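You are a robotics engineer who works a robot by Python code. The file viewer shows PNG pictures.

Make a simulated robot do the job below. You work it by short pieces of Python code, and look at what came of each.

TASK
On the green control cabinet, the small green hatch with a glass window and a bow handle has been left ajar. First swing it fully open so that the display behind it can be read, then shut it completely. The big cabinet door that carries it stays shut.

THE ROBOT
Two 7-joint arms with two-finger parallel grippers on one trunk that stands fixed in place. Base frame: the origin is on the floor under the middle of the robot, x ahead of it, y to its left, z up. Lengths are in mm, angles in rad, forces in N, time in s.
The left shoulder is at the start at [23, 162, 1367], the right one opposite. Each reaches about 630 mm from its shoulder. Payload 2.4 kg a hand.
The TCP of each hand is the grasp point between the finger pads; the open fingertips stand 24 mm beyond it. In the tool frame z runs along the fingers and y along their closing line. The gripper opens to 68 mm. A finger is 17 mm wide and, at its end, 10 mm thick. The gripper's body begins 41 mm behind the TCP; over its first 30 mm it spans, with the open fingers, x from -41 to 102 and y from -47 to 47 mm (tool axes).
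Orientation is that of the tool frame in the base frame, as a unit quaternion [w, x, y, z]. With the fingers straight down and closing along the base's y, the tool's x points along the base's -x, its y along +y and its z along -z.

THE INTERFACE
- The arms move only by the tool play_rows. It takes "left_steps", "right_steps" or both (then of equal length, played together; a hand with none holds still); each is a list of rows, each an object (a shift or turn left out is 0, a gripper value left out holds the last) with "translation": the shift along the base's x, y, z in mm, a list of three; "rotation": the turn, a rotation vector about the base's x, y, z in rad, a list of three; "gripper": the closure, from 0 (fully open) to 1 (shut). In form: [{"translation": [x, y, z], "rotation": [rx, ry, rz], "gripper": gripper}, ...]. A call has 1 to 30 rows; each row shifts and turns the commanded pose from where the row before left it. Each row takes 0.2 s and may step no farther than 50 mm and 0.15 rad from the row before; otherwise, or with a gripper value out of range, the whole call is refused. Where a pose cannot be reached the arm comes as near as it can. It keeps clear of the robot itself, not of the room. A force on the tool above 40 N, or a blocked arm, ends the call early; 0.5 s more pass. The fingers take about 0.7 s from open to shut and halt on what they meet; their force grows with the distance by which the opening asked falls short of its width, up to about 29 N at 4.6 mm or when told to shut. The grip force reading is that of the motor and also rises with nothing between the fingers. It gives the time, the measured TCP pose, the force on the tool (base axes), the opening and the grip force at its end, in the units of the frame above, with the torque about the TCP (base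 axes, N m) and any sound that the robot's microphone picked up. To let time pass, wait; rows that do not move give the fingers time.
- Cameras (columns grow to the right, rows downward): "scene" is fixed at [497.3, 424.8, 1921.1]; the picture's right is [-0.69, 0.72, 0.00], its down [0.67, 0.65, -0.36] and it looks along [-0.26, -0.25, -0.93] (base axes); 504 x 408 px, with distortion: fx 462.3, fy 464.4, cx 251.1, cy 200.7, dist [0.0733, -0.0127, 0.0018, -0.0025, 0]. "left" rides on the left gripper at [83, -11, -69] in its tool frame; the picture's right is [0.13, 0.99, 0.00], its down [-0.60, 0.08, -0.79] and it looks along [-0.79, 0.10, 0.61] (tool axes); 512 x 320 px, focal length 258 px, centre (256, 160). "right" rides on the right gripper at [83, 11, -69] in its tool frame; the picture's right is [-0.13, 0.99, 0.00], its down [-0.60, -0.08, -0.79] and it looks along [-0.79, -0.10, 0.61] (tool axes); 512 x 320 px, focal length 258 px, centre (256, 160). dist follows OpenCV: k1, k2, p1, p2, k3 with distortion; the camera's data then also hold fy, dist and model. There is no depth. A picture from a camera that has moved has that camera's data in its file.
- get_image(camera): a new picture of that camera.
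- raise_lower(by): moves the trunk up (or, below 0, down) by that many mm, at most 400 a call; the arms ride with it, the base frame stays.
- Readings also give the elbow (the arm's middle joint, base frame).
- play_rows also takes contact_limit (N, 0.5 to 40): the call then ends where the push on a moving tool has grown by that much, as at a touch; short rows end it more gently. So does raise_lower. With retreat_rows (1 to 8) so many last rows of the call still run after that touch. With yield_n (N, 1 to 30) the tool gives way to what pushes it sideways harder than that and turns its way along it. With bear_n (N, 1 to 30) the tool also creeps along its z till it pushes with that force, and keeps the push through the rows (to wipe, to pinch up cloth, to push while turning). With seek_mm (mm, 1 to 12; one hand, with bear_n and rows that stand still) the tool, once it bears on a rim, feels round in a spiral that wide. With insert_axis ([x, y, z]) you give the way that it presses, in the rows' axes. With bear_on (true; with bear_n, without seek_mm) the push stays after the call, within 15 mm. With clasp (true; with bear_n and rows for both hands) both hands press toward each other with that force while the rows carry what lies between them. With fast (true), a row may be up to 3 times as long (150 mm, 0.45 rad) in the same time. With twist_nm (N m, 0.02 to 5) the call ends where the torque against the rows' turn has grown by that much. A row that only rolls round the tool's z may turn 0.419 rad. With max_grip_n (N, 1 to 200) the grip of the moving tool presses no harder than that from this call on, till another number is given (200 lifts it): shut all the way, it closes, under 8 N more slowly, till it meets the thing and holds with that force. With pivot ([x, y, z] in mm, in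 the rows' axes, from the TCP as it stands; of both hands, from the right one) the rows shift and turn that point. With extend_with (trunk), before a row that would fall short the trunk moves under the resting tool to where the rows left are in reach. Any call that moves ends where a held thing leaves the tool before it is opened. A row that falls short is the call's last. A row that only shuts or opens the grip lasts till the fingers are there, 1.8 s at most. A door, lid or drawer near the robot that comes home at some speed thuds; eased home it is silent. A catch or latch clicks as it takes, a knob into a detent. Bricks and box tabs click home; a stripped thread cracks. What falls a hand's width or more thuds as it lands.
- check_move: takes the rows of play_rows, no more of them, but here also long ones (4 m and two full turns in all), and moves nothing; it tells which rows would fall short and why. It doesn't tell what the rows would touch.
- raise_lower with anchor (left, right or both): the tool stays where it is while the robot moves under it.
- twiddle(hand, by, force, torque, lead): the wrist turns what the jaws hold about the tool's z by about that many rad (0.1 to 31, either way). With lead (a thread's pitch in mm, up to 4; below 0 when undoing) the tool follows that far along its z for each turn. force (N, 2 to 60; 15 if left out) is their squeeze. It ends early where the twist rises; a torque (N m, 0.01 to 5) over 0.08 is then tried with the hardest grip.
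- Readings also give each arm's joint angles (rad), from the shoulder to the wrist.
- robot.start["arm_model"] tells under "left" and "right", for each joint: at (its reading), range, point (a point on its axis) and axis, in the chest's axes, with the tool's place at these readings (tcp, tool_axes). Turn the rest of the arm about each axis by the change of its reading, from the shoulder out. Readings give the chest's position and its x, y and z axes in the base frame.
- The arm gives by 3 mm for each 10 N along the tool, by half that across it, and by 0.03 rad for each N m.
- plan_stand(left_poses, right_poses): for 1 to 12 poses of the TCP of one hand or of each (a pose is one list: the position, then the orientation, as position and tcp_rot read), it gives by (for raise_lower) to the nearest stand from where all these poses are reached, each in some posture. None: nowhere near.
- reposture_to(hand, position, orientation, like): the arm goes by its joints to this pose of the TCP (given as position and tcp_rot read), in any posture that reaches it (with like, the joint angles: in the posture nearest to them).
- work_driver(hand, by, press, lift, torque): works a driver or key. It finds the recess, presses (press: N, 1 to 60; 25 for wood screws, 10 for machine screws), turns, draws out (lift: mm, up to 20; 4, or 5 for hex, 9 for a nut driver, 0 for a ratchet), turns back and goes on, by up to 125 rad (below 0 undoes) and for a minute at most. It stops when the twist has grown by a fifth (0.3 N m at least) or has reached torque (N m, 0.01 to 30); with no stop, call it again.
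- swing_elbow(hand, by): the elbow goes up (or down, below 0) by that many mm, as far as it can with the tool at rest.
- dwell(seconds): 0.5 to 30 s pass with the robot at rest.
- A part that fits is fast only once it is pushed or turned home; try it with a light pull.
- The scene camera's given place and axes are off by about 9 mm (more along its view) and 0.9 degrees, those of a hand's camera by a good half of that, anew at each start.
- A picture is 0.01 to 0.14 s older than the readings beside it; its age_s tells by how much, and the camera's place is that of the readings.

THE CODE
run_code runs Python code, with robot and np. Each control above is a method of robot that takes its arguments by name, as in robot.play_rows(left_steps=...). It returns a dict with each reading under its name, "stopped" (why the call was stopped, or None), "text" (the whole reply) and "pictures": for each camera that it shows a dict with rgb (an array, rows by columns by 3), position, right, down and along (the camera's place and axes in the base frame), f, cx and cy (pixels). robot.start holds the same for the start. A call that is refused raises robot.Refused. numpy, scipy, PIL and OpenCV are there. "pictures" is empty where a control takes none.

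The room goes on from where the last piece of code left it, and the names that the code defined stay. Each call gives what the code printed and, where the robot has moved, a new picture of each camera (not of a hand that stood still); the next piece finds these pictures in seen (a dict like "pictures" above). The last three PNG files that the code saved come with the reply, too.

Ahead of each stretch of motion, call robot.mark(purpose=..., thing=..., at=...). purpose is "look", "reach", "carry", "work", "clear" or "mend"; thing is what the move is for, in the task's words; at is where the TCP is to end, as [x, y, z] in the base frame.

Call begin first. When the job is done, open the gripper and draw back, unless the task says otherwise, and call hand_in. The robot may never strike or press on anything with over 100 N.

Request:
begin()

```text
The code runs in /workdir/runs/start0.
time_s: 0.0
left_position: [240.8, 370.9, 1236.8]
left_tcp_rot: [0.0, 0.0, 1.0, -0.001]
left_contact_force: [-0.5, 0.2, -0.1]
left_moment: [-0.06, 0.0, -0.01]
left_opening: 67.8
left_grip_force: 0.1
left_joint angles: [0.607, 1.827, -0.607, 1.972, 1.766, -1.487, 0.248]
left_elbow: [15.7, 395.9, 1417.2]
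right_position: [327.6, 7.3, 1340.3]
right_tcp_rot: [-0.002, 0.0, 1.0, 0.0]
right_contact_force: [0.2, 1.0, 0.7]
right_moment: [-0.02, -0.04, -0.02]
right_opening: 68.1
right_grip_force: 0.0
right_joint angles: [1.948, 0.25, -1.463, 1.513, -1.225, 1.777, -1.824]
right_elbow: [245.3, -197.3, 1453.4]
trunk travel left (down, up): [-580.0, 270.0]
chest position: [9.0, 3.8, 1368.0]
chest axes: [[0.9999, 0.0, -0.0173], [0.0, 1.0, -0.0023], [0.0173, 0.0023, 0.9998]]
at 0 s; pictures: scene, right, left
```

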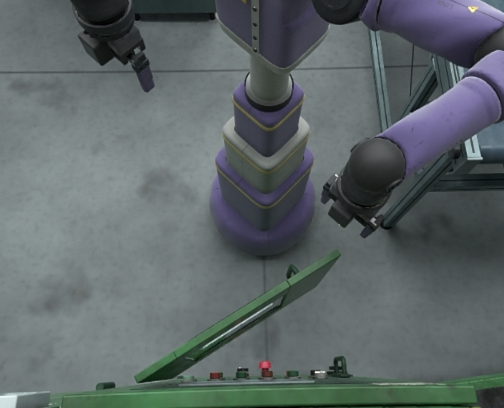

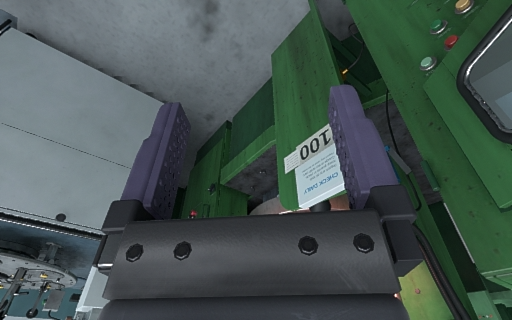

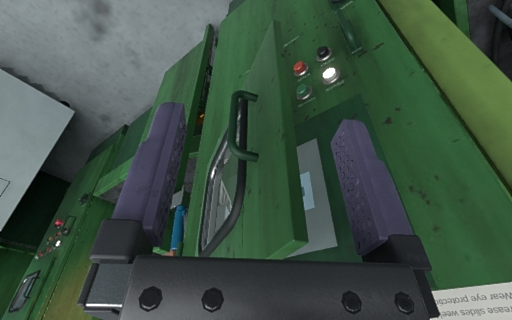

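```python
import cv2, json
from PIL import Image
P=robot.start['pictures']
for k,v in P.items():
    print(k,{a:(b if a!='rgb' else b.shape) for a,b in v.items()})
    Image.fromarray(v['rgb']).resize((v['rgb'].shape[1]*3,v['rgb'].shape[0]*3),Image.LANCZOS).save(f'{k}0.png')
print(robot.start['arm_model'])
print(robot.start.keys())
```

```text
scene {'position': array([ 497.3,  424.8, 1921.1]), 'right': array([-0.6935,  0.7205,  0.    ]), 'down': array([ 0.6729,  0.6477, -0.3573]), 'along': array([-0.2574, -0.2478, -0.934 ]), 'f': 462.3, 'cx': 251.1, 'cy': 200.7, 'fy': 464.4, 'dist': array([ 0.0733, -0.0127,  0.0018, -0.0025,  0.    ]), 'model': 'radial', 'age_s': 0.045, 'rgb': (408, 504, 3)}
right {'position': array([ 244.1,   19. , 1410.6]), 'right': array([ 0.1284,  0.9918, -0.0014]), 'down': array([ 0.6049, -0.0772,  0.7925]), 'along': array([ 0.7859, -0.1026, -0.6098]), 'f': 258.2, 'cx': 256.0, 'cy': 160.0, 'age_s': 0.031, 'rgb': (320, 512, 3)}
left {'position': array([ 158.7,  361. , 1306.4]), 'right': array([-0.1293,  0.9916, -0.0017]), 'down': array([0.6047, 0.0802, 0.7924]), 'along': array([ 0.7859,  0.1014, -0.61  ]), 'f': 258.2, 'cx': 256.0, 'cy': 160.0, 'age_s': 0.049, 'rgb': (320, 512, 3)}
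{'left': {'at': [0.60685, 1.82806, -0.6079, 1.97152, 1.76592, -1.4872, 0.24731], 'range': [[-1.15192, 2.96706], [-0.40143, 2.56563], [-2.56563, 2.56563], [0.03491, 2.51327], [-2.86234, 2.86234], [-2.00713, 2.00713], [-3.00197, 3.00197]], 'point': [[15.2, 98.0, 0.5], [15.2, 159.1, 0.6], [4.7, 228.5, 15.8], [6.2, 394.2, 51.5], [81.2, 401.8, 52.2], [226.5, 365.3, 42.3], [227.5, 365.4, -12.6]], 'axis': [[0.0, -1.0, -0.0023], [0.8194, -0.0013, 0.5732], [0.1459, -0.9666, -0.2107], [-0.013, 0.2111, -0.9774], [-0.9677, 0.2433, 0.0654], [-0.2443, -0.9697, -0.0078], [-0.0195, -0.0031, 0.9998]], 'slides': [False, False, False, False, False, False, False], 'tcp': [229.7, 365.8, -123.6], 'tool_axes': [[-0.9998, -0.0004, -0.0195], [-0.0005, 1.0, 0.0031], [0.0195, 0.0031, -0.9998]]}, 'right': {'at': [1.94831, 0.25045, -1.46346, 1.51337, -1.2254, 1.77762, -1.82352], 'range': [[-1.15192, 2.96706], [-0.40143, 2.56563], [-2.56563, 2.56563], [0.03491, 2.51327], [-2.86234, 2.86234], [-2.00713, 2.00713], [-3.00197, 3.00197]], 'point': [[15.2, -104.2, 0.0], [15.2, -165.3, -0.1], [79.7, -183.2, 25.7], [235.2, -199.6, 91.0], [275.5, -140.6, 115.2], [311.5, 1.6, 147.3], [312.6, 1.8, 92.3]], 'axis': [[0.0, -1.0, -0.0023], [0.3719, 0.0021, -0.9283], [0.8993, -0.2486, 0.3597], [-0.3944, -0.1059, 0.9128], [0.2402, 0.9469, 0.2136], [-0.9681, 0.2497, -0.0184], [0.02, 0.0037, -0.9998]], 'slides': [False, False, False, False, False, False, False], 'tcp': [314.8, 2.2, -18.7], 'tool_axes': [[-0.9998, -0.0003, -0.02], [-0.0004, 1.0, 0.0037], [0.02, 0.0037, -0.9998]]}}
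dict_keys(['stopped', 'text', 'time_s', 'left_position', 'left_tcp_rot', 'left_contact_force', 'left_moment', 'left_opening', 'left_grip_force', 'left_joint angles', 'left_elbow', 'right_position', 'right_tcp_rot', 'right_contact_force', 'right_moment', 'right_opening', 'right_grip_force', 'right_joint angles', 'right_elbow', 'trunk travel left (down, up)', 'chest position', 'chest axes', 'pictures', 'arm_model'])
at 0 s; pictures: scene0.png, right0.png, left0.png
```

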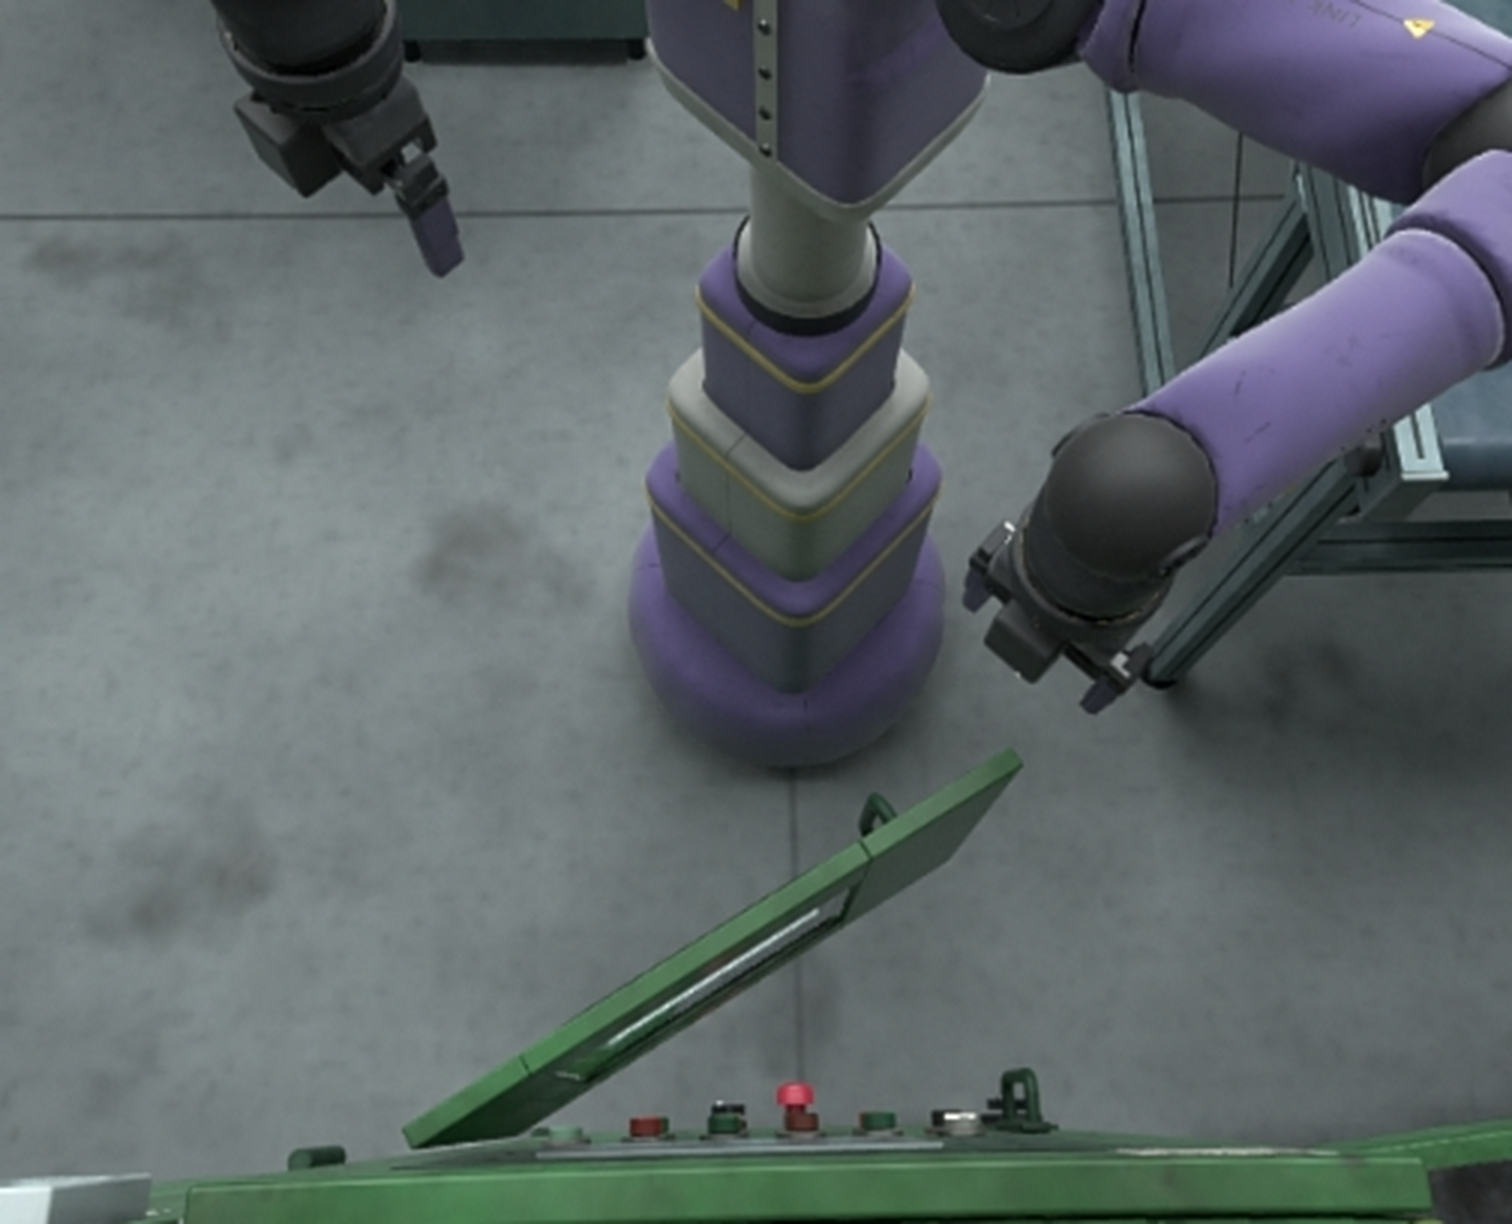

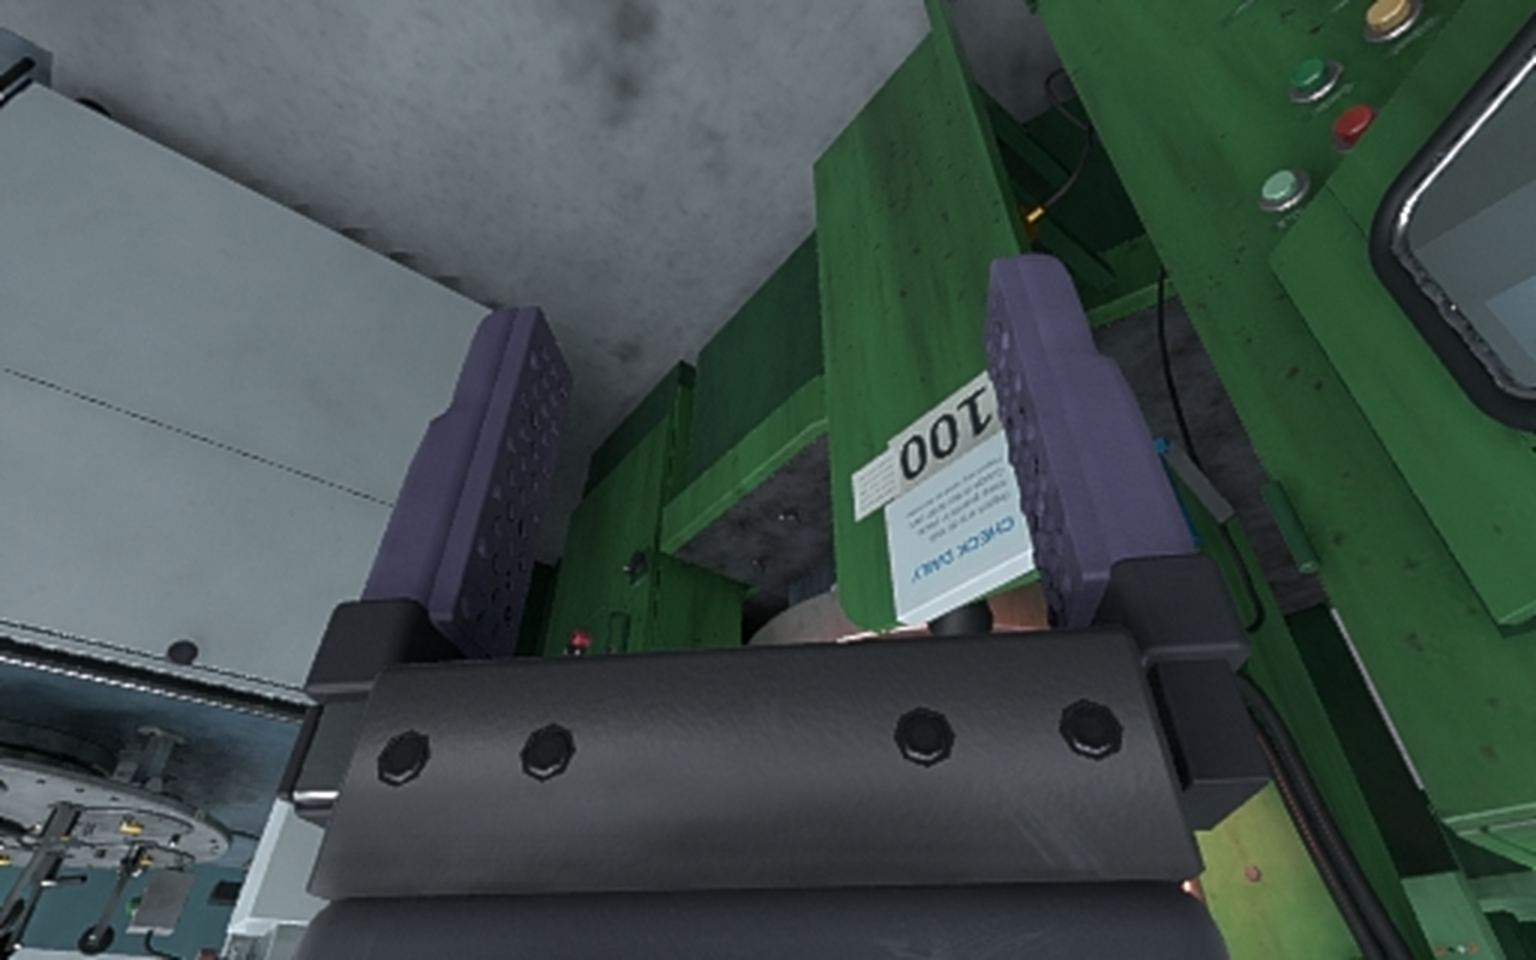

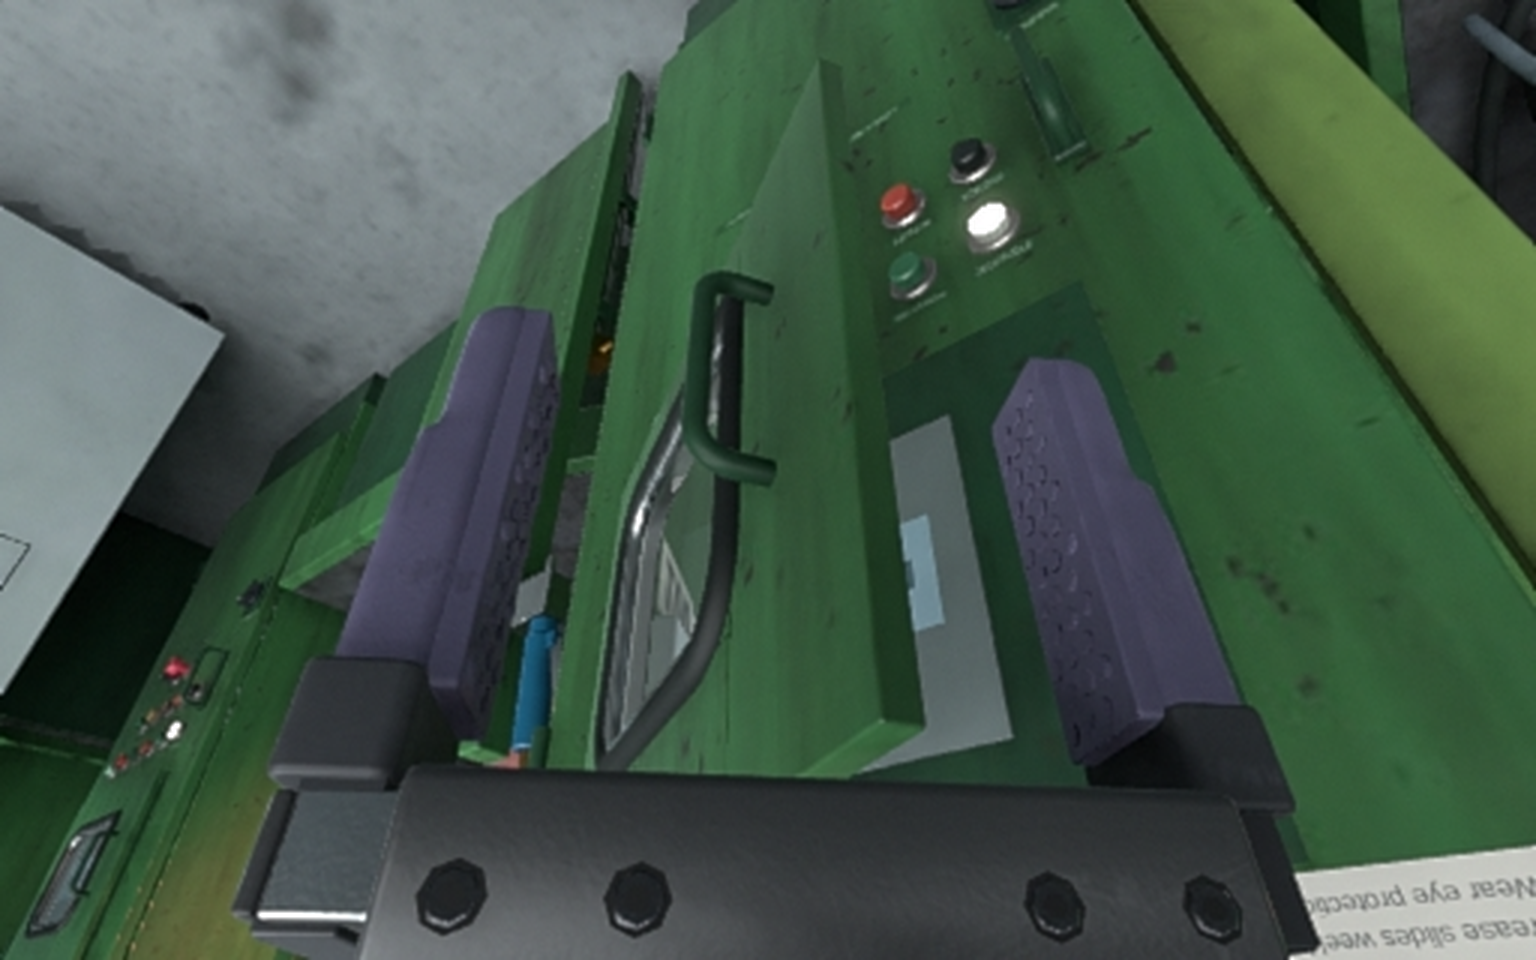

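```python
def ray(c,u,v):
    if 'dist' in c and c['dist'] is not None:
        K=np.array([[c['f'],0,c['cx']],[0,c['fy'],c['cy']],[0,0,1]])
        x,y=cv2.undistortPoints(np.array([[[u,v]]],float),K,np.array(c['dist']))[0,0]
    else:
        x,y=(u-c['cx'])/c['f'],(v-c['cy'])/c['f']
    d=np.array(c['along'])+x*np.array(c['right'])+y*np.array(c['down'])
    return np.array(c['position'],float),d/np.linalg.norm(d)
def proj(c,p):
    q=np.array(p,float)-c['position']
    X=np.array([q@c['right'],q@c['down'],q@c['along']])
    if 'dist' in c and c['dist'] is not None:
        K=np.array([[c['f'],0,c['cx']],[0,c['fy'],c['cy']],[0,0,1]])
        return cv2.projectPoints(X[None],np.zeros(3),np.zeros(3),K,np.array(c['dist']))[0][0,0]
    return np.array([c['cx']+c['f']*X[0]/X[2],c['cy']+c['f']*X[1]/X[2]])
def tri(rays):
    A=np.zeros((3,3));b=np.zeros(3)
    for o,d in rays:
        M=np.eye(3)-np.outer(d,d);A+=M;b+=M@o
    p=np.linalg.solve(A,b)
    return p,[float(np.linalg.norm(np.cross(p-o,d))) for o,d in rays]
def R3(k,u,v): return ray(P[k],(u+.5)/3-.5,(v+.5)/3-.5)
def atz(r,z): o,d=r; return o+d*(z-o[2])/d[2]
np.set_printoptions(precision=3,suppress=True)
print('Aout',tri([R3('scene',1007,748),R3('left',884,720)]))
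print('Ain',tri([R3('scene',1022,765),R3('left',922,728)]))
print('Bin',tri([R3('scene',950,858),R3('left',839,65)]))
print('Htop out',tri([R3('scene',403,1132),R3('right',1497,622)]))
print('handle top bend',tri([R3('scene',873,800),R3('left',703,452)]))
def crop(c,x0,y0,x1,y1,s,name):
    Image.fromarray(c['rgb'][y0:y1,x0:x1]).resize(((x1-x0)*s,(y1-y0)*s),Image.BICUBIC).save(name)
crop(P['scene'],260,235,360,315,12,'a.png')
crop(P['scene'],80,345,220,408,10,'b.png')
crop(P['left'],190,70,330,270,6,'c.png')
```

```text
Aout (array([ 282.614,  393.631, 1259.038]), [2.7915053417239473, 2.791505341723784])
Ain (array([ 284.559,  402.594, 1259.223]), [0.9809414699659619, 0.9809414699658556])
Bin (array([ 285.893,  400.852, 1014.344]), [1.9172989131348703, 1.9172989131349378])
Htop out (array([ 602.675,  307.176, 1245.702]), [0.4530588939635403, 0.45305889396376503])
handle top bend (array([ 327.237,  358.134, 1168.054]), [5.921819177616343, 5.921819177616337])
at 0 s; pictures: a.png, b.png, c.png
```

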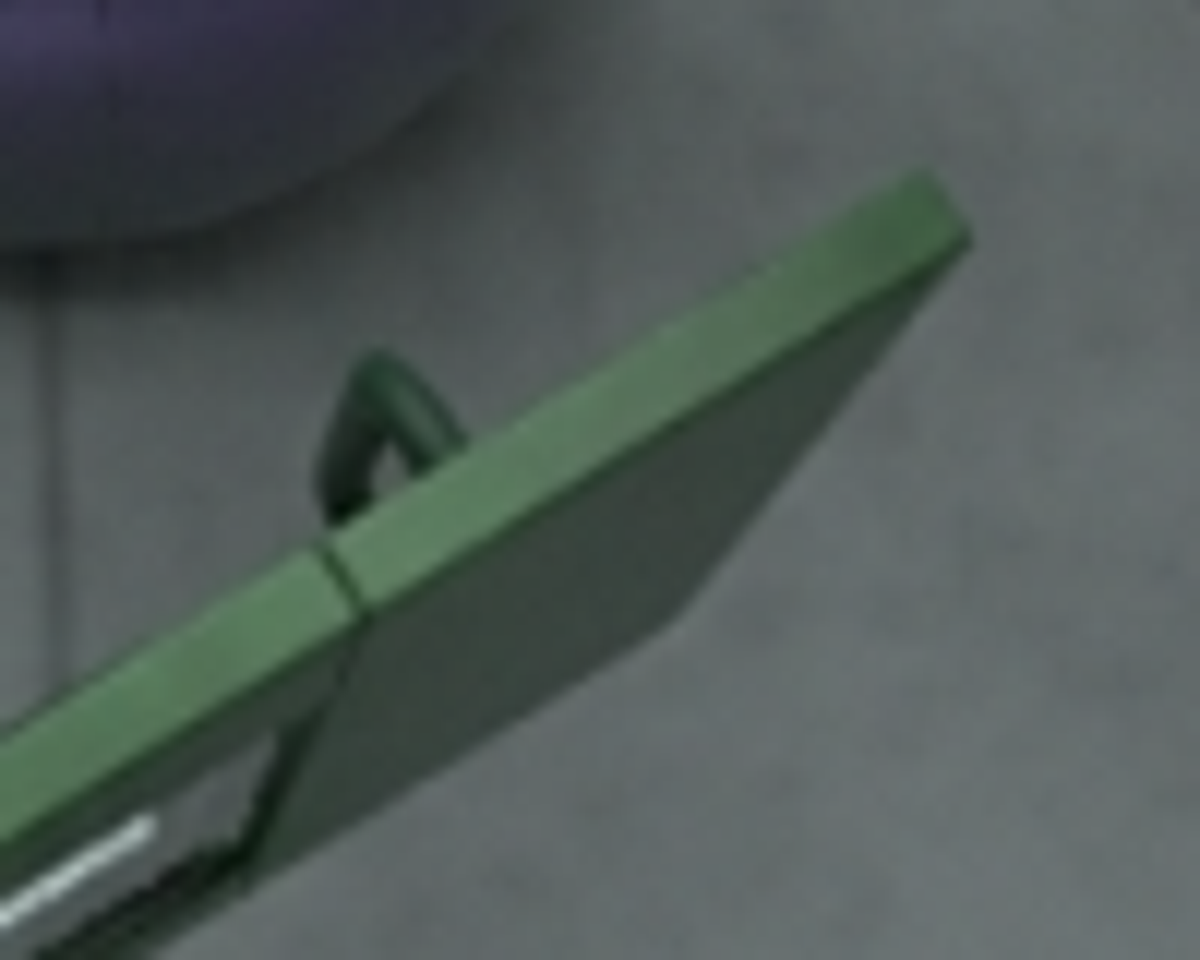

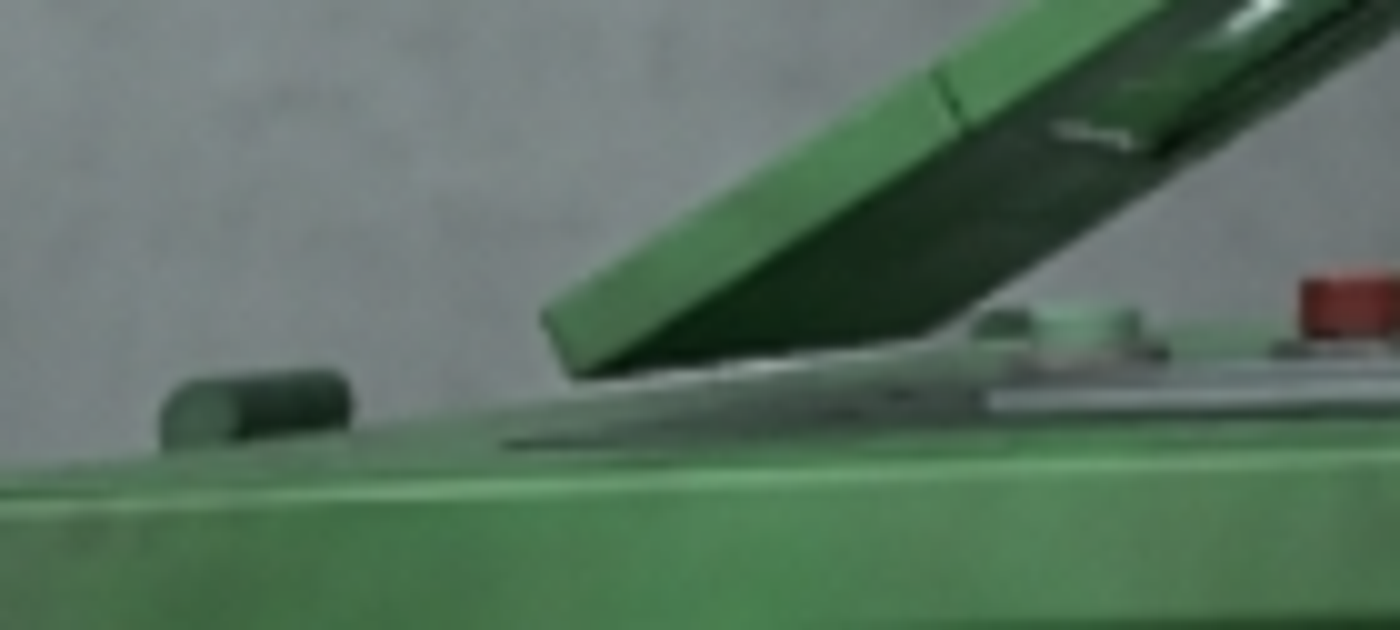

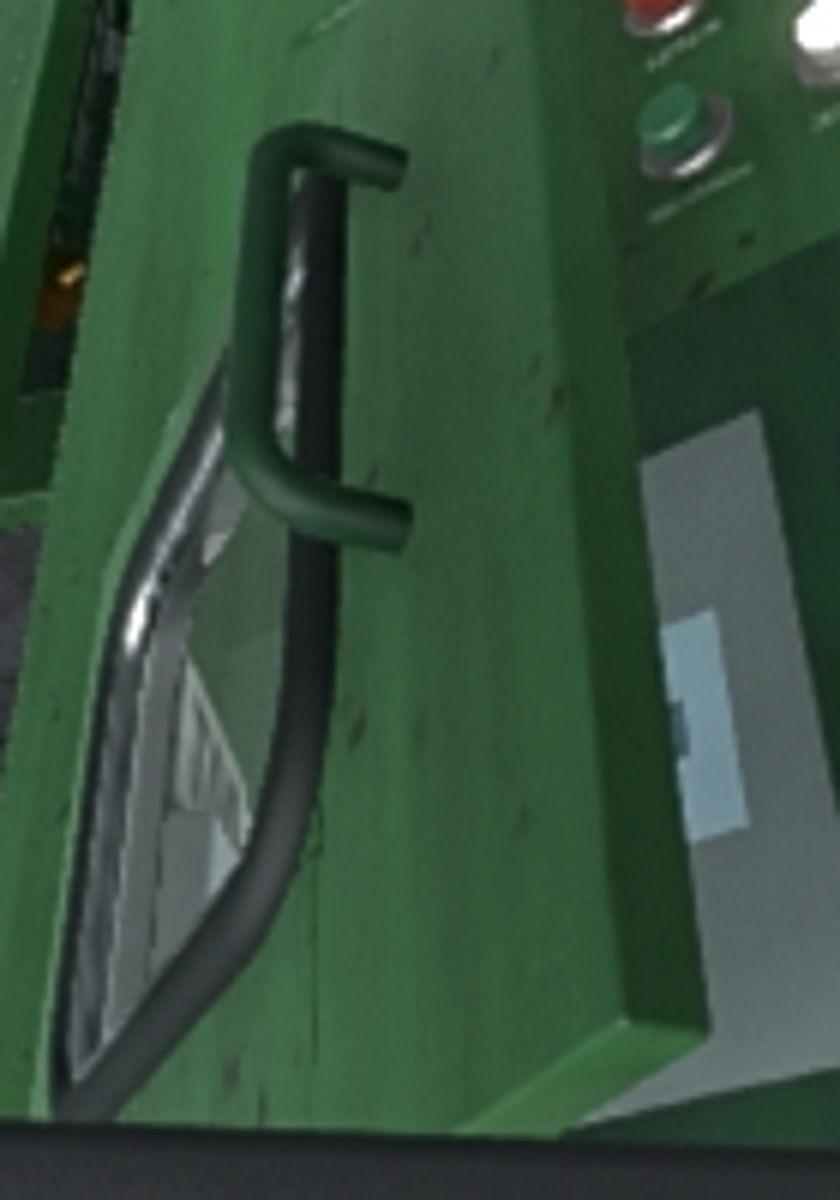

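```python
from scipy.optimize import least_squares
from scipy.spatial.transform import Rotation as Ro
def pert(c,d):
    R=Ro.from_rotvec(d[3:]).as_matrix(); c2=dict(c)
    c2['position']=np.array(c['position'])+d[:3]
    for k in('right','down','along'): c2[k]=R@np.array(c[k])
    return c2
def U(a): return np.array([np.cos(a),np.sin(a),0])
Z=np.array([0,0,1.])
def p3(u,v): return np.array([(u+.5)/3-.5,(v+.5)/3-.5])
def model(x):
    hx,hy,ph,W,T,zt,zb,ph0,off=x[:9]
    H=np.array([hx,hy,0]);e=U(ph);n=U(ph+np.pi/2);e0=U(ph0);n0=U(ph0+np.pi/2)
    m=dict(Aout=H+W*e+T*n+zt*Z,Ain=H+W*e+zt*Z,Bin=H+W*e+zb*Z,Bout=H+W*e+T*n+zb*Z,Hto=H+T*n+zt*Z,Hti=H+zt*Z,Hbo=H+T*n+zb*Z,Hbi=H+zb*Z)
    s0,ds,zbt=x[9:12]
    for i in range(6): m[f'b{i}']=H+(s0+i*ds)*e0+off*n0+zbt*Z
    m['fL+']=np.array([240.8,370.9+38,1236.8-23]);m['fL-']=np.array([240.8,370.9-38,1236.8-23]);m['fR+']=np.array([327.6,7.3+38,1340.3-23])
    return m
obs=[('scene','Aout',1011,747),('scene','Ain',1023,765),('scene','Bin',950,860),('scene','Hto',402,1130),('scene','Hti',412,1149),('scene','Hbi',518,1136),
('left','Aout',883,720),('left','Ain',924,727),('left','Bin',839,65),('left','Bout',820,59),('right','Hto',1497,622),('right','Hbo',1272,260),
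('scene','b0',566,1128),('scene','b1',648,1118),('scene','b4',877,1113),('scene','b5',958,1111),('right','b0',1277,188),('right','b1',1352,124),('left','b4',905,267),('left','b5',987,217),
('scene','fL+',1090,706),('scene','fL-',973,604),('scene','fR+',447,267)]
def res(x):
    m=model(x);C={k:pert(P[k],x[12+6*i:18+6*i]) for i,k in enumerate(('scene','left','right'))}
    r=[(proj(C[k],m[n])-p3(u,v))/(1.5 if n[0] in'fb' else .6) for k,n,u,v in obs]
    pr=x[12:]/np.array([6,6,9,.01,.01,.01]+[3,3,3,.006,.006,.006]*2)
    return np.concatenate(r+[pr])
x0=np.array([605,317,np.radians(165),331,12,1255,1010,np.radians(134),10,30,55,970]+[0]*18,float)
s=least_squares(res,x0,x_scale='jac');x=s.x
cov=np.linalg.inv(s.jac.T@s.jac)
print(x[:12],np.degrees(x[[2,7]]));print(np.sqrt(np.diag(cov))[:12]);print(x[12:].reshape(3,6))
for o,r in zip(obs,s.fun[:2*len(obs)].reshape(-1,2)):print(o,r)
C={k:pert(P[k],x[12+6*i:18+6*i]) for i,k in enumerate(('scene','left','right'))}
m=model(x);e=U(x[2]);n=U(x[2]+np.pi/2);H=np.array([x[0],x[1],0])
def onplane(r,p,n):o,d=r;return o+d*((p-o)@n)/(d@n)
for uv in[(773,473),(771,294)]:
    q=onplane(ray(C['left'],*p3(*uv)),m['Aout'],n);print('handle foot',q,(q-H)@e)
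q,er=tri([ray(C['scene'],*p3(873,803)),ray(C['left'],*p3(703,452))]);print(q,er,(q-H)@e,(q-H)@n)
```

```text
[ 613.754  325.435    2.887  324.237    8.988 1249.412  977.282    2.389
    3.086   21.278   52.598  910.241] [165.419 136.89 ]
[2.424 2.172 0.006 2.361 0.419 2.539 4.482 0.012 2.341 1.697 0.649 5.662]
[[  0.117   0.738 -15.58    0.008  -0.018   0.005]
 [ -0.419  -2.167  -3.766   0.005   0.     -0.003]
 [ -1.658   0.529   5.651  -0.001  -0.006   0.003]]
('scene', 'Aout', 1011, 747) [0.102 0.954]
('scene', 'Ain', 1023, 765) [-0.571 -0.308]
('scene', 'Bin', 950, 860) [ 0.386 -0.212]
('scene', 'Hto', 402, 1130) [ 0.602 -0.368]
('scene', 'Hti', 412, 1149) [ 0.056 -0.254]
('scene', 'Hbi', 518, 1136) [-0.911  0.617]
('left', 'Aout', 883, 720) [-0.245  0.131]
('left', 'Ain', 924, 727) [-0.018 -0.31 ]
('left', 'Bin', 839, 65) [0.529 0.565]
('left', 'Bout', 820, 59) [-0.086 -0.853]
('right', 'Hto', 1497, 622) [0.625 0.608]
('right', 'Hbo', 1272, 260) [-0.623  0.246]
('scene', 'b0', 566, 1128) [-0.119  0.054]
('scene', 'b1', 648, 1118) [-0.718  1.238]
('scene', 'b4', 877, 1113) [ 0.932 -0.43 ]
('scene', 'b5', 958, 1111) [ 0.41  -0.804]
('right', 'b0', 1277, 188) [-0.761 -1.529]
('right', 'b1', 1352, 124) [ 0.116 -0.188]
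('left', 'b4', 905, 267) [0.36  0.495]
('left', 'b5', 987, 217) [-0.515  0.936]
('scene', 'fL+', 1090, 706) [-0.538 -0.939]
('scene', 'fL-', 973, 604) [0.563 0.128]
('scene', 'fR+', 447, 267) [0.086 0.194]
handle foot [ 349.258  384.95  1151.196] 270.95966659171404
handle foot [ 349.753  384.822 1062.855] 270.4488222831035
[ 343.262  361.055 1149.978] [1.3427862064449776, 1.3427862064449496] 270.74709077614824 33.62350653863087
at 0 s; pictures: none, as the robot has not moved
```

```python
def hdir(k,a,b):
    r1=ray(C[k],*p3(*a));r2=ray(C[k],*p3(*b));d=np.cross(np.cross(r1[1],r2[1]),Z);return np.degrees(np.arctan2(d[1],d[0]))%180
print('door dir',hdir('scene',(190,1188),(1422,1158)),hdir('left',(885,377),(1082,283)),hdir('left',(870,770),(1012,738)),hdir('left',(1305,871),(1535,846)))
def Rtool(psi,tilt):
    # fingers tilted from straight down toward heading psi, camera behind/under
    h=U(psi);z=np.sin(tilt)*h-np.cos(tilt)*Z;y=U(psi+np.pi/2);return np.column_stack([np.cross(y,z),y,z])
def quat(R):q=Ro.from_matrix(R).as_quat();return [float(q[3]),*map(float,q[:3])]
rad=np.radians
PH0=rad(136)
for hand in('left','right'):
  for ang in(0,30,90,100,110,120):
    ph=PH0+rad(ang);bar=H+271*U(ph)+34*U(ph+np.pi/2)+1110*Z
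    out=[]
    for al in(-30,0,30,50):
        for t in(90,50):
            R=Rtool(ph-np.pi/2-rad(al),rad(t));p=bar-12*R[:,2]
            r=robot.plan_stand(**{hand+'_poses':[[*map(float,p),*quat(R)]]})
            out.append(r.get('by'))
    print(hand,ang,out)
print(r['text'])
for ang in(15,20,30,90,100,110,120):
    ph=PH0+rad(ang);p=H+300*U(ph)+5*U(ph+np.pi/2)+1240*Z
    print('top edge',ang,p,robot.plan_stand(left_poses=[[*map(float,p),*quat(Rtool(ph-np.pi,0))]]).get('by'))
```

```text
door dir 135.4674861904209 132.9977686273665 134.60370367524243 132.0146808348951
left 0 [-200.0, -200.0, -100.0, -100.0, -100.0, -100.0, -300.0, -100.0]
left 30 [-200.0, -100.0, -100.0, 0.0, 0.0, 0.0, 0.0, 0.0]
left 90 [None, None, None, None, None, None, None, None]
left 100 [None, None, None, None, None, None, None, None]
left 110 [None, None, None, None, None, None, None, None]
left 120 [None, None, None, None, None, None, None, None]
right 0 [None, None, None, None, None, None, None, None]
right 30 [None, None, None, None, None, None, None, None]
right 90 [None, None, None, None, None, None, -300.0, -200.0]
right 100 [None, None, None, None, None, None, None, None]
right 110 [None, None, None, None, None, None, None, None]
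right 120 [None, None, None, None, None, None, None, None]
by: None
top edge 15 [ 348.944  466.505 1240.   ] None
top edge 20 [ 337.657  442.888 1240.   ] 0.0
top edge 30 [ 321.455  393.16  1240.   ] 0.0
top edge 90 [ 408.953  106.16  1240.   ] 0.0
top edge 100 [ 450.141   73.928 1240.   ] 0.0
top edge 110 [ 496.301   49.337 1240.   ] None
top edge 120 [ 546.029   33.136 1240.   ] None
at 0 s; pictures: scene
```

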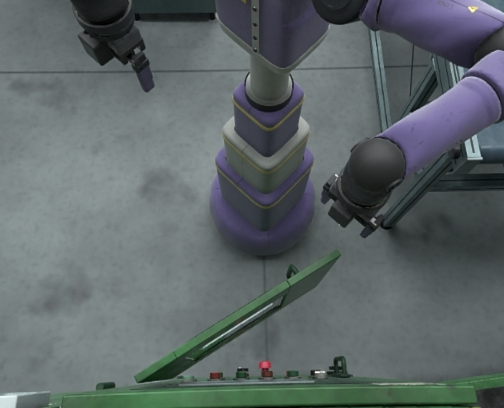

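```python
from scipy.spatial.transform import Slerp
PH0=rad(134.5); TH=10.; ZT=1250.
last=robot.start
def pose(hand,r=None):
    r=r or last;q=r[hand+'_tcp_rot'];return np.array(r[hand+'_position'],float),Ro.from_quat([*q[1:],q[0]]).as_matrix()
def rows(start,poses,grip=None):
    out=[];p,R=start
    for i,(p2,R2) in enumerate(poses):
        d=dict(translation=[float(a) for a in p2-p],rotation=[float(a) for a in Ro.from_matrix(R2@R.T).as_rotvec()])
        if grip is not None: d['gripper']=float(grip[i] if hasattr(grip,'__len__') else grip)
        out.append(d);p,R=p2,R2
    return out
def ease(n):t=np.arange(1,n+1)/n;return .35*t+.65*(3*t**2-2*t**3)
def bez(ps,t):
    ps=[np.array(p,float) for p in ps]
    while len(ps)>1: ps=[a+(b-a)*t for a,b in zip(ps,ps[1:])]
    return ps[0]
def curve(ps,R0,R1,n):
    S=Slerp([0,1],Ro.from_matrix([R0,R1]));return [(bez(ps,t),S(min(t,1)).as_matrix()) for t in ease(n)]
def beta(ang): return rad(np.interp(ang,[0,40,90,110,130],[0,0,18,28,42]))
def fork(ang,r=298):
    ph=PH0+rad(ang);e=U(ph);n=U(ph+np.pi/2)
    R=Ro.from_rotvec(e*beta(ang)).as_matrix()@Rtool(ph-np.pi,0)
    return H+r*e+TH/2*n+(ZT-10)*Z,R
A0=np.degrees(x[2]-PH0);print(A0,fork(A0),fork(100)[1][:,2]@U(PH0+rad(190)))
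pl,Rl=pose('left');pr,Rr=pose('right');pg,Rg=fork(A0)
L=curve([pl,pl+[5,42,2],pg+45*e,pg],Rl,Rg,8)
Rt=curve([pr,np.array([280,-150,1340.])],Rr,Rr,8)
for p,R in L: print(p,round((p-H)@e,1),round((p-H)@n,1))
print(robot.check_move(left_steps=rows((pl,Rl),L),right_steps=rows((pr,Rr),Rt))['text'])
L2=L+[fork(a) for a in np.arange(35,131,5)]
print(robot.check_move(left_steps=rows((pl,Rl),L2),right_steps=rows((pr,Rr),Rt+[Rt[-1]]*(len(L2)-8)))['text'])
```

```text
30.91891519398874 (array([ 324.093,  395.617, 1240.   ]), array([[-0.968,  0.252,  0.   ],
       [ 0.252,  0.968,  0.   ],
       [ 0.   ,  0.   , -1.   ]])) 0.39073112848927377
[ 242.326  379.208 1237.218] 373.0 41.5
[ 246.684  389.867 1237.846] 371.5 30.1
[ 255.181  398.65  1238.534] 365.5 19.4
[ 267.99   403.257 1239.15 ] 354.2 11.7
[ 283.875  403.609 1239.607] 338.9 7.4
[ 300.478  401.179 1239.874] 322.3 5.6
[ 314.871  397.955 1239.982] 307.5 5.1
[ 324.093  395.617 1240.   ] 298.0 5.0
every row is in reach
left hand would fall short: row 28 (row 28: the arm is stretched; short by 9.0 mm and 0.035 rad; no clear posture reaches the last pose from here; it does with the tool turned by [-0.052, -0.524, 0.0] rad about the base axes; with extend_with the robot looks for a place from which the rows are in reach)
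at 0 s; pictures: scene
```

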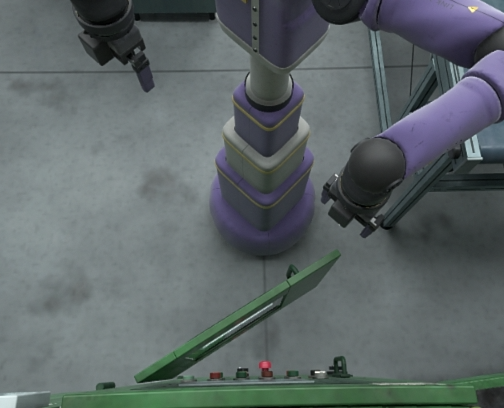

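```python
robot.mark(purpose='reach',thing='small green hatch',at=[float(a) for a in pg])
last=robot.play_rows(left_steps=rows((pl,Rl),L,[0,0,0,0,.1,.25,.4,.4]),right_steps=rows((pr,Rr),Rt))
print(last['text'])
c=robot.get_image(camera='left')['pictures']['left'];P1=c;crop(c,0,0,512,320,3,'l.png')
```

```text
time_s: 3.8
left_position: [320.6, 395.7, 1241.3]
left_tcp_rot: [-0.001, 0.126, 0.992, 0.0]
left_contact_force: [1.0, -0.5, 0.0]
left_moment: [-0.02, 0.0, -0.03]
left_opening: 40.8
left_grip_force: 0.1
left_joint angles: [1.494, 1.361, -1.281, 1.48, 1.531, -1.768, -0.143]
left_elbow: [96.4, 391.5, 1365.8]
right_position: [278.3, -151.6, 1342.0]
right_tcp_rot: [-0.002, 0.0, 1.0, -0.001]
right_contact_force: [-0.1, 0.2, -0.4]
right_moment: [0.02, -0.04, -0.01]
right_opening: 68.1
right_grip_force: 0.1
right_joint angles: [2.023, 0.927, -1.471, 2.03, -1.124, 1.845, -1.962]
right_elbow: [170.6, -337.2, 1436.5]
left joints allow a turn about the tool's z of: [2.793, -3.142]
right joints allow a turn about the tool's z of: [5.411, -1.047]
trunk travel left (down, up): [-580.0, 270.0]
chest position: [8.5, 2.6, 1366.8]
chest axes: [[0.9998, 0.0, -0.0174], [0.0, 1.0, -0.0012], [0.0174, 0.0012, 0.9998]]
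at 4 s; pictures: scene, right, left, l.png
```

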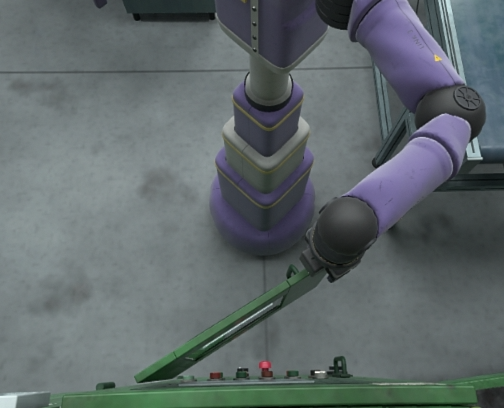

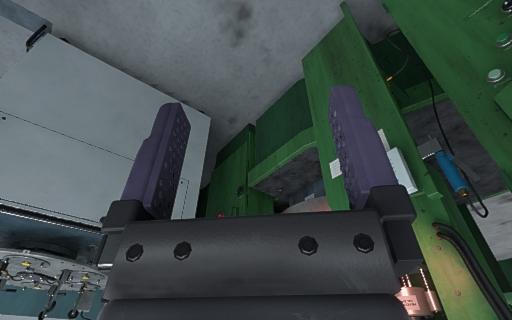

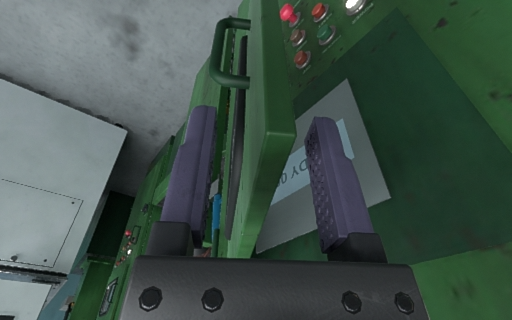

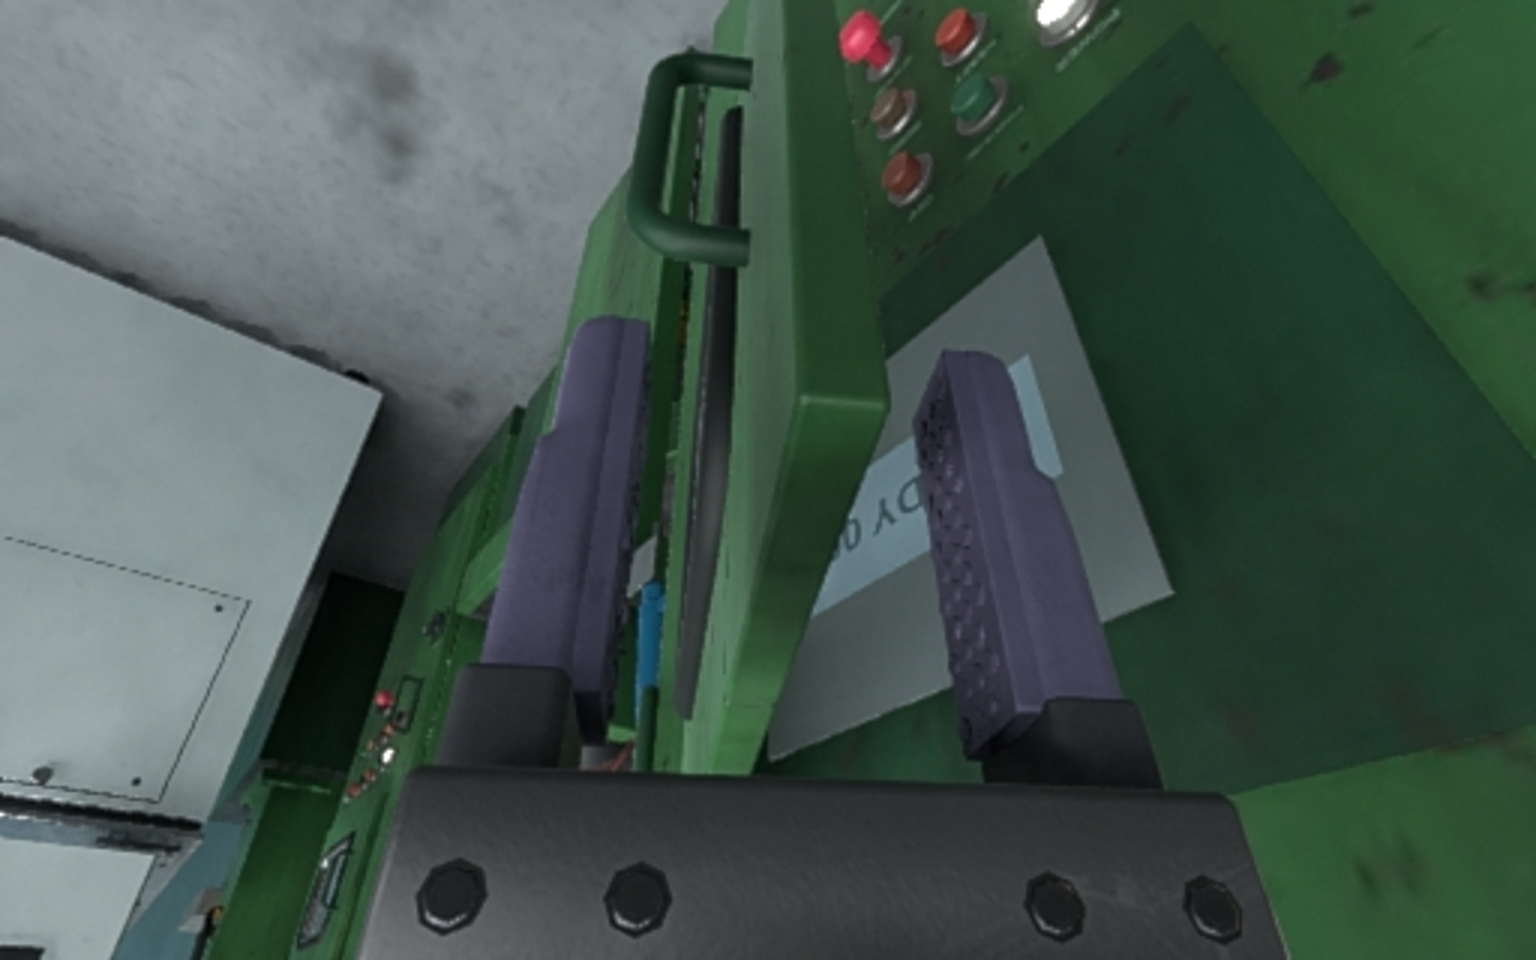

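```python
P['left1']=P1;P['right1']=seen['right']
def pertc(c,d):
    M=np.column_stack([c['right'],c['down'],c['along']]);return pert(c,np.r_[M@d[:3],M@d[3:]])
def model2(x):
    m=model(x);H=np.array([x[0],x[1],0]);e=U(x[2]);n=U(x[2]+np.pi/2);e0=U(x[7]);n0=U(x[7]+np.pi/2)
    rh,z1,z2,dn,ds,dz,gs,gz1,gz2,gn,gs0=x[30:41]
    m['h1']=H+rh*e+x[4]*n+z1*Z;m['h2']=H+rh*e+x[4]*n+z2*Z
    m['d']=H+dn*n0+ds*e0+dz*Z;m['g1']=H+gn*n0+gs*e0+gz1*Z;m['g2']=H+gn*n0+gs*e0+gz2*Z;m['g3']=H+gn*n0+gs0*e0+gz2*Z
    return m
obs2=obs+[('left1','Aout',801,398),('left1','Ain',888,405),('left1','h1',750,249),('left1','h2',751,73),('left','h1',773,473),('left','h2',771,294),
('left1','d',1190,24),('left','d',1082,283),('left1','g1',1041,236),('left','g1',948,415),('left1','g2',1174,594),('left','g2',1012,738),('left1','g3',768,761),('left1','b4',971,95),('left1','b3',901,172),('left1','b5',1056,8),('right1','b0',1485,224)]
def cams(x): return {k:pertc(P[k],x[12+6*i:18+6*i]) for k in P for i in [{'s':0,'l':1,'r':2}[k[0]]]}
def res2(x):
    m=model2(x);C=cams(x)
    r=[(proj(C[k],m[n])-p3(u,v))/(1.5 if n[0] in'fb' else .7) for k,n,u,v in obs2]
    return np.concatenate(r+[x[12:30]/np.array([6,6,12,.01,.01,.01]+[3,3,5,.006,.006,.006]*2)])
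s=least_squares(res2,np.r_[x[:12],np.zeros(18),271,1151,1063,0,320,980,230,1050,1170,0,60],x_scale='jac');x2=s.x
print(x2[:12],np.degrees(x2[[2,7]]),x2[30:]);print(np.sqrt(np.diag(np.linalg.inv(s.jac.T@s.jac)))[:12]);print(x2[12:30].reshape(3,6),np.abs(s.fun).max())
```

```text
[ 609.817  323.596    2.88   320.877    9.318 1250.974  982.75     2.367
    5.387   21.671   52.098  916.889] [165.015 135.609] [ 270.194 1155.884 1070.25    -6.18   316.151  985.181  235.579 1031.809
 1199.913   -3.554   47.516]
[2.239 2.045 0.005 2.324 0.273 2.575 4.007 0.008 2.072 1.534 0.581 5.104]
[[-1.071  4.982 19.976 -0.019 -0.004  0.003]
 [-2.793 -2.114  2.62  -0.003  0.004  0.005]
 [ 0.776  3.403 -6.768 -0.005  0.001 -0.002]] 1.9131668533771309
at 4 s; pictures: none, as the robot has not moved
```

```python
H=np.array([610.,324,0]);PH0=rad(135.3);ZT=1251.;A0=29.7
L=[fork(A0+(75-A0)*t) for t in ease(13)]
robot.mark(purpose='work',thing='small green hatch',at=[float(a) for a in L[-1][0]])
last=robot.play_rows(left_steps=rows(pose('left'),L))
print(L[-1][0]);print(last['text'])
```

```text
[ 355.231  169.334 1241.   ]
time_s: 7.5
left_position: [356.5, 167.3, 1239.8]
left_tcp_rot: [0.029, -0.258, 0.96, -0.104]
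left_contact_force: [0.1, 0.6, 0.2]
left_moment: [-0.01, -0.01, -0.03]
left_opening: 40.8
left_grip_force: 0.2
left_joint angles: [1.429, 0.986, -1.237, 1.885, 1.583, -1.576, 1.412]
left_elbow: [174.7, 349.1, 1357.9]
right_position: [279.5, -151.9, 1341.5]
right_tcp_rot: [-0.002, 0.0, 1.0, -0.001]
right_contact_force: [-0.1, -0.9, 0.5]
right_moment: [0.01, 0.0, 0.02]
right_opening: 68.1
right_grip_force: 0.0
right_joint angles: [2.014, 0.93, -1.475, 2.04, -1.133, 1.836, -1.96]
right_elbow: [172.6, -336.8, 1443.5]
left joints allow a turn about the tool's z of: [4.363, -1.571]
trunk travel left (down, up): [-580.0, 270.0]
chest position: [7.9, 0.8, 1371.1]
chest axes: [[0.9998, 0.0, -0.0174], [0.0, 1.0, -0.0003], [0.0174, 0.0003, 0.9998]]
at 7 s; pictures: scene, left
```

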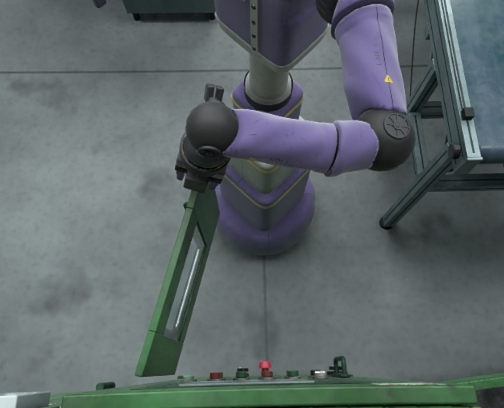

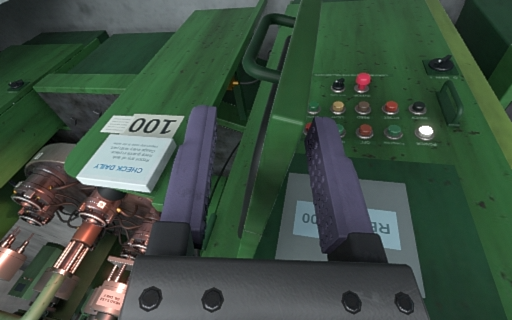

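```python
HP=H+9.5*U(PH0+rad(A0+90))   # pivot: outer corner on the hinge side
def fork(ang,r=298):
    ph=PH0+rad(ang);e=U(ph);n=U(ph+np.pi/2)
    R=Ro.from_rotvec(e*beta(ang)).as_matrix()@Rtool(ph-np.pi,0)
    return HP+r*e-TH/2*n+(ZT-10)*Z,R
def forkang(p):
    d=p-HP;return np.degrees((np.arctan2(d[1],d[0])+TH/2/298-PH0)%(2*np.pi))
a=forkang(pose('left')[0]);print(HP,a,fork(a)[0])
L=[fork(b) for b in np.linspace(a,124,26)[1:]]
robot.mark(purpose='work',thing='small green hatch',at=[float(a) for a in L[-1][0]])
last=robot.play_rows(left_steps=rows(pose('left'),L),contact_limit=4)
print(last['text']);print(last['stopped'],forkang(pose('left')[0]))
```

```text
[607.541 314.824   0.   ] 76.10184975877023 [ 350.583  163.822 1241.   ]
time_s: 15.7
left_position: [481.6, 46.2, 1240.5]
left_tcp_rot: [0.134, -0.532, 0.811, -0.205]
left_contact_force: [-3.8, 0.7, 0.4]
left_moment: [0.02, 0.1, -0.06]
left_opening: 41.7
left_grip_force: 1.6
left_joint angles: [1.489, 0.41, -1.316, 1.353, 1.192, -1.325, 2.087]
left_elbow: [252.9, 234.7, 1352.6]
right_position: [278.6, -153.2, 1341.0]
right_tcp_rot: [-0.002, 0.0, 1.0, 0.0]
right_contact_force: [-0.5, 0.3, -0.3]
right_moment: [0.0, -0.03, 0.02]
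right_opening: 68.1
right_grip_force: 0.0
right_joint angles: [2.023, 0.923, -1.471, 2.025, -1.124, 1.847, -1.965]
right_elbow: [172.9, -335.8, 1434.5]
left joints allow a turn about the tool's z of: [5.061, -1.745]
trunk travel left (down, up): [-579.0, 271.0]
chest position: [7.0, -1.9, 1366.6]
chest axes: [[0.9998, 0.0, -0.0175], [0.0, 1.0, 0.0003], [0.0175, -0.0003, 0.9998]]
stopped in row 19 (left hand): the force on the tool changed by as much as was asked; the commanded pose now lies on the row's line, as far along as the tool got
stopped in row 19 (left hand): the force on the tool changed by as much as was asked; the commanded pose now lies on the row's line, as far along as the tool got 110.54233186987608
at 16 s; pictures: scene, left
```

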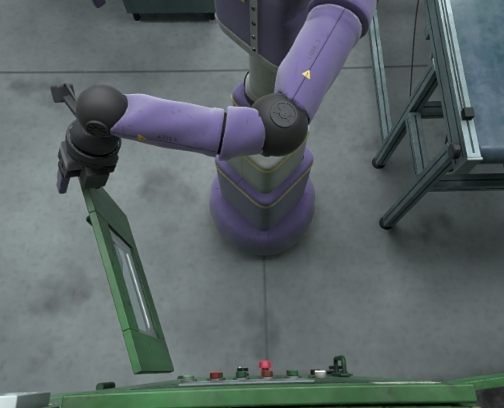

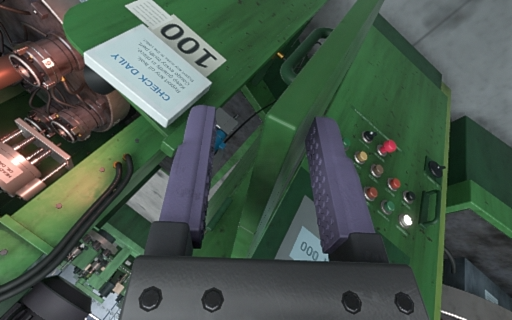

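```python
last=robot.dwell(seconds=1.5);print(last['left_position'],last['left_contact_force'],last['left_opening'])
S=robot.get_image(camera='scene')['pictures']['scene'];c=robot.get_image(camera='left')['pictures']['left'];cr=robot.get_image(camera='right')['pictures']['right']
im=np.vstack([P['scene']['rgb'][340:408,60:504],S['rgb'][340:408,60:504]])
Image.fromarray(im).resize((im.shape[1]*4,im.shape[0]*4),Image.BICUBIC).save('a.png')
crop(c,0,0,512,320,3,'l.png');crop(S,30,130,230,400,5,'s.png')
g=lambda a:cv2.cvtColor(a,cv2.COLOR_RGB2GRAY).astype(np.float32)
print(cv2.phaseCorrelate(g(P['scene']['rgb'][344:408,240:370]),g(S['rgb'][344:408,240:370]),cv2.createHanningWindow((130,64),cv2.CV_32F)))
```

```text
[481.4, 46.3, 1240.5] [-3.0, 1.4, 1.0] 41.7
((0.44070033225877125, -0.5549721299101193), 0.8788535199231572)
at 17 s; pictures: scene, a.png, l.png, s.png
```

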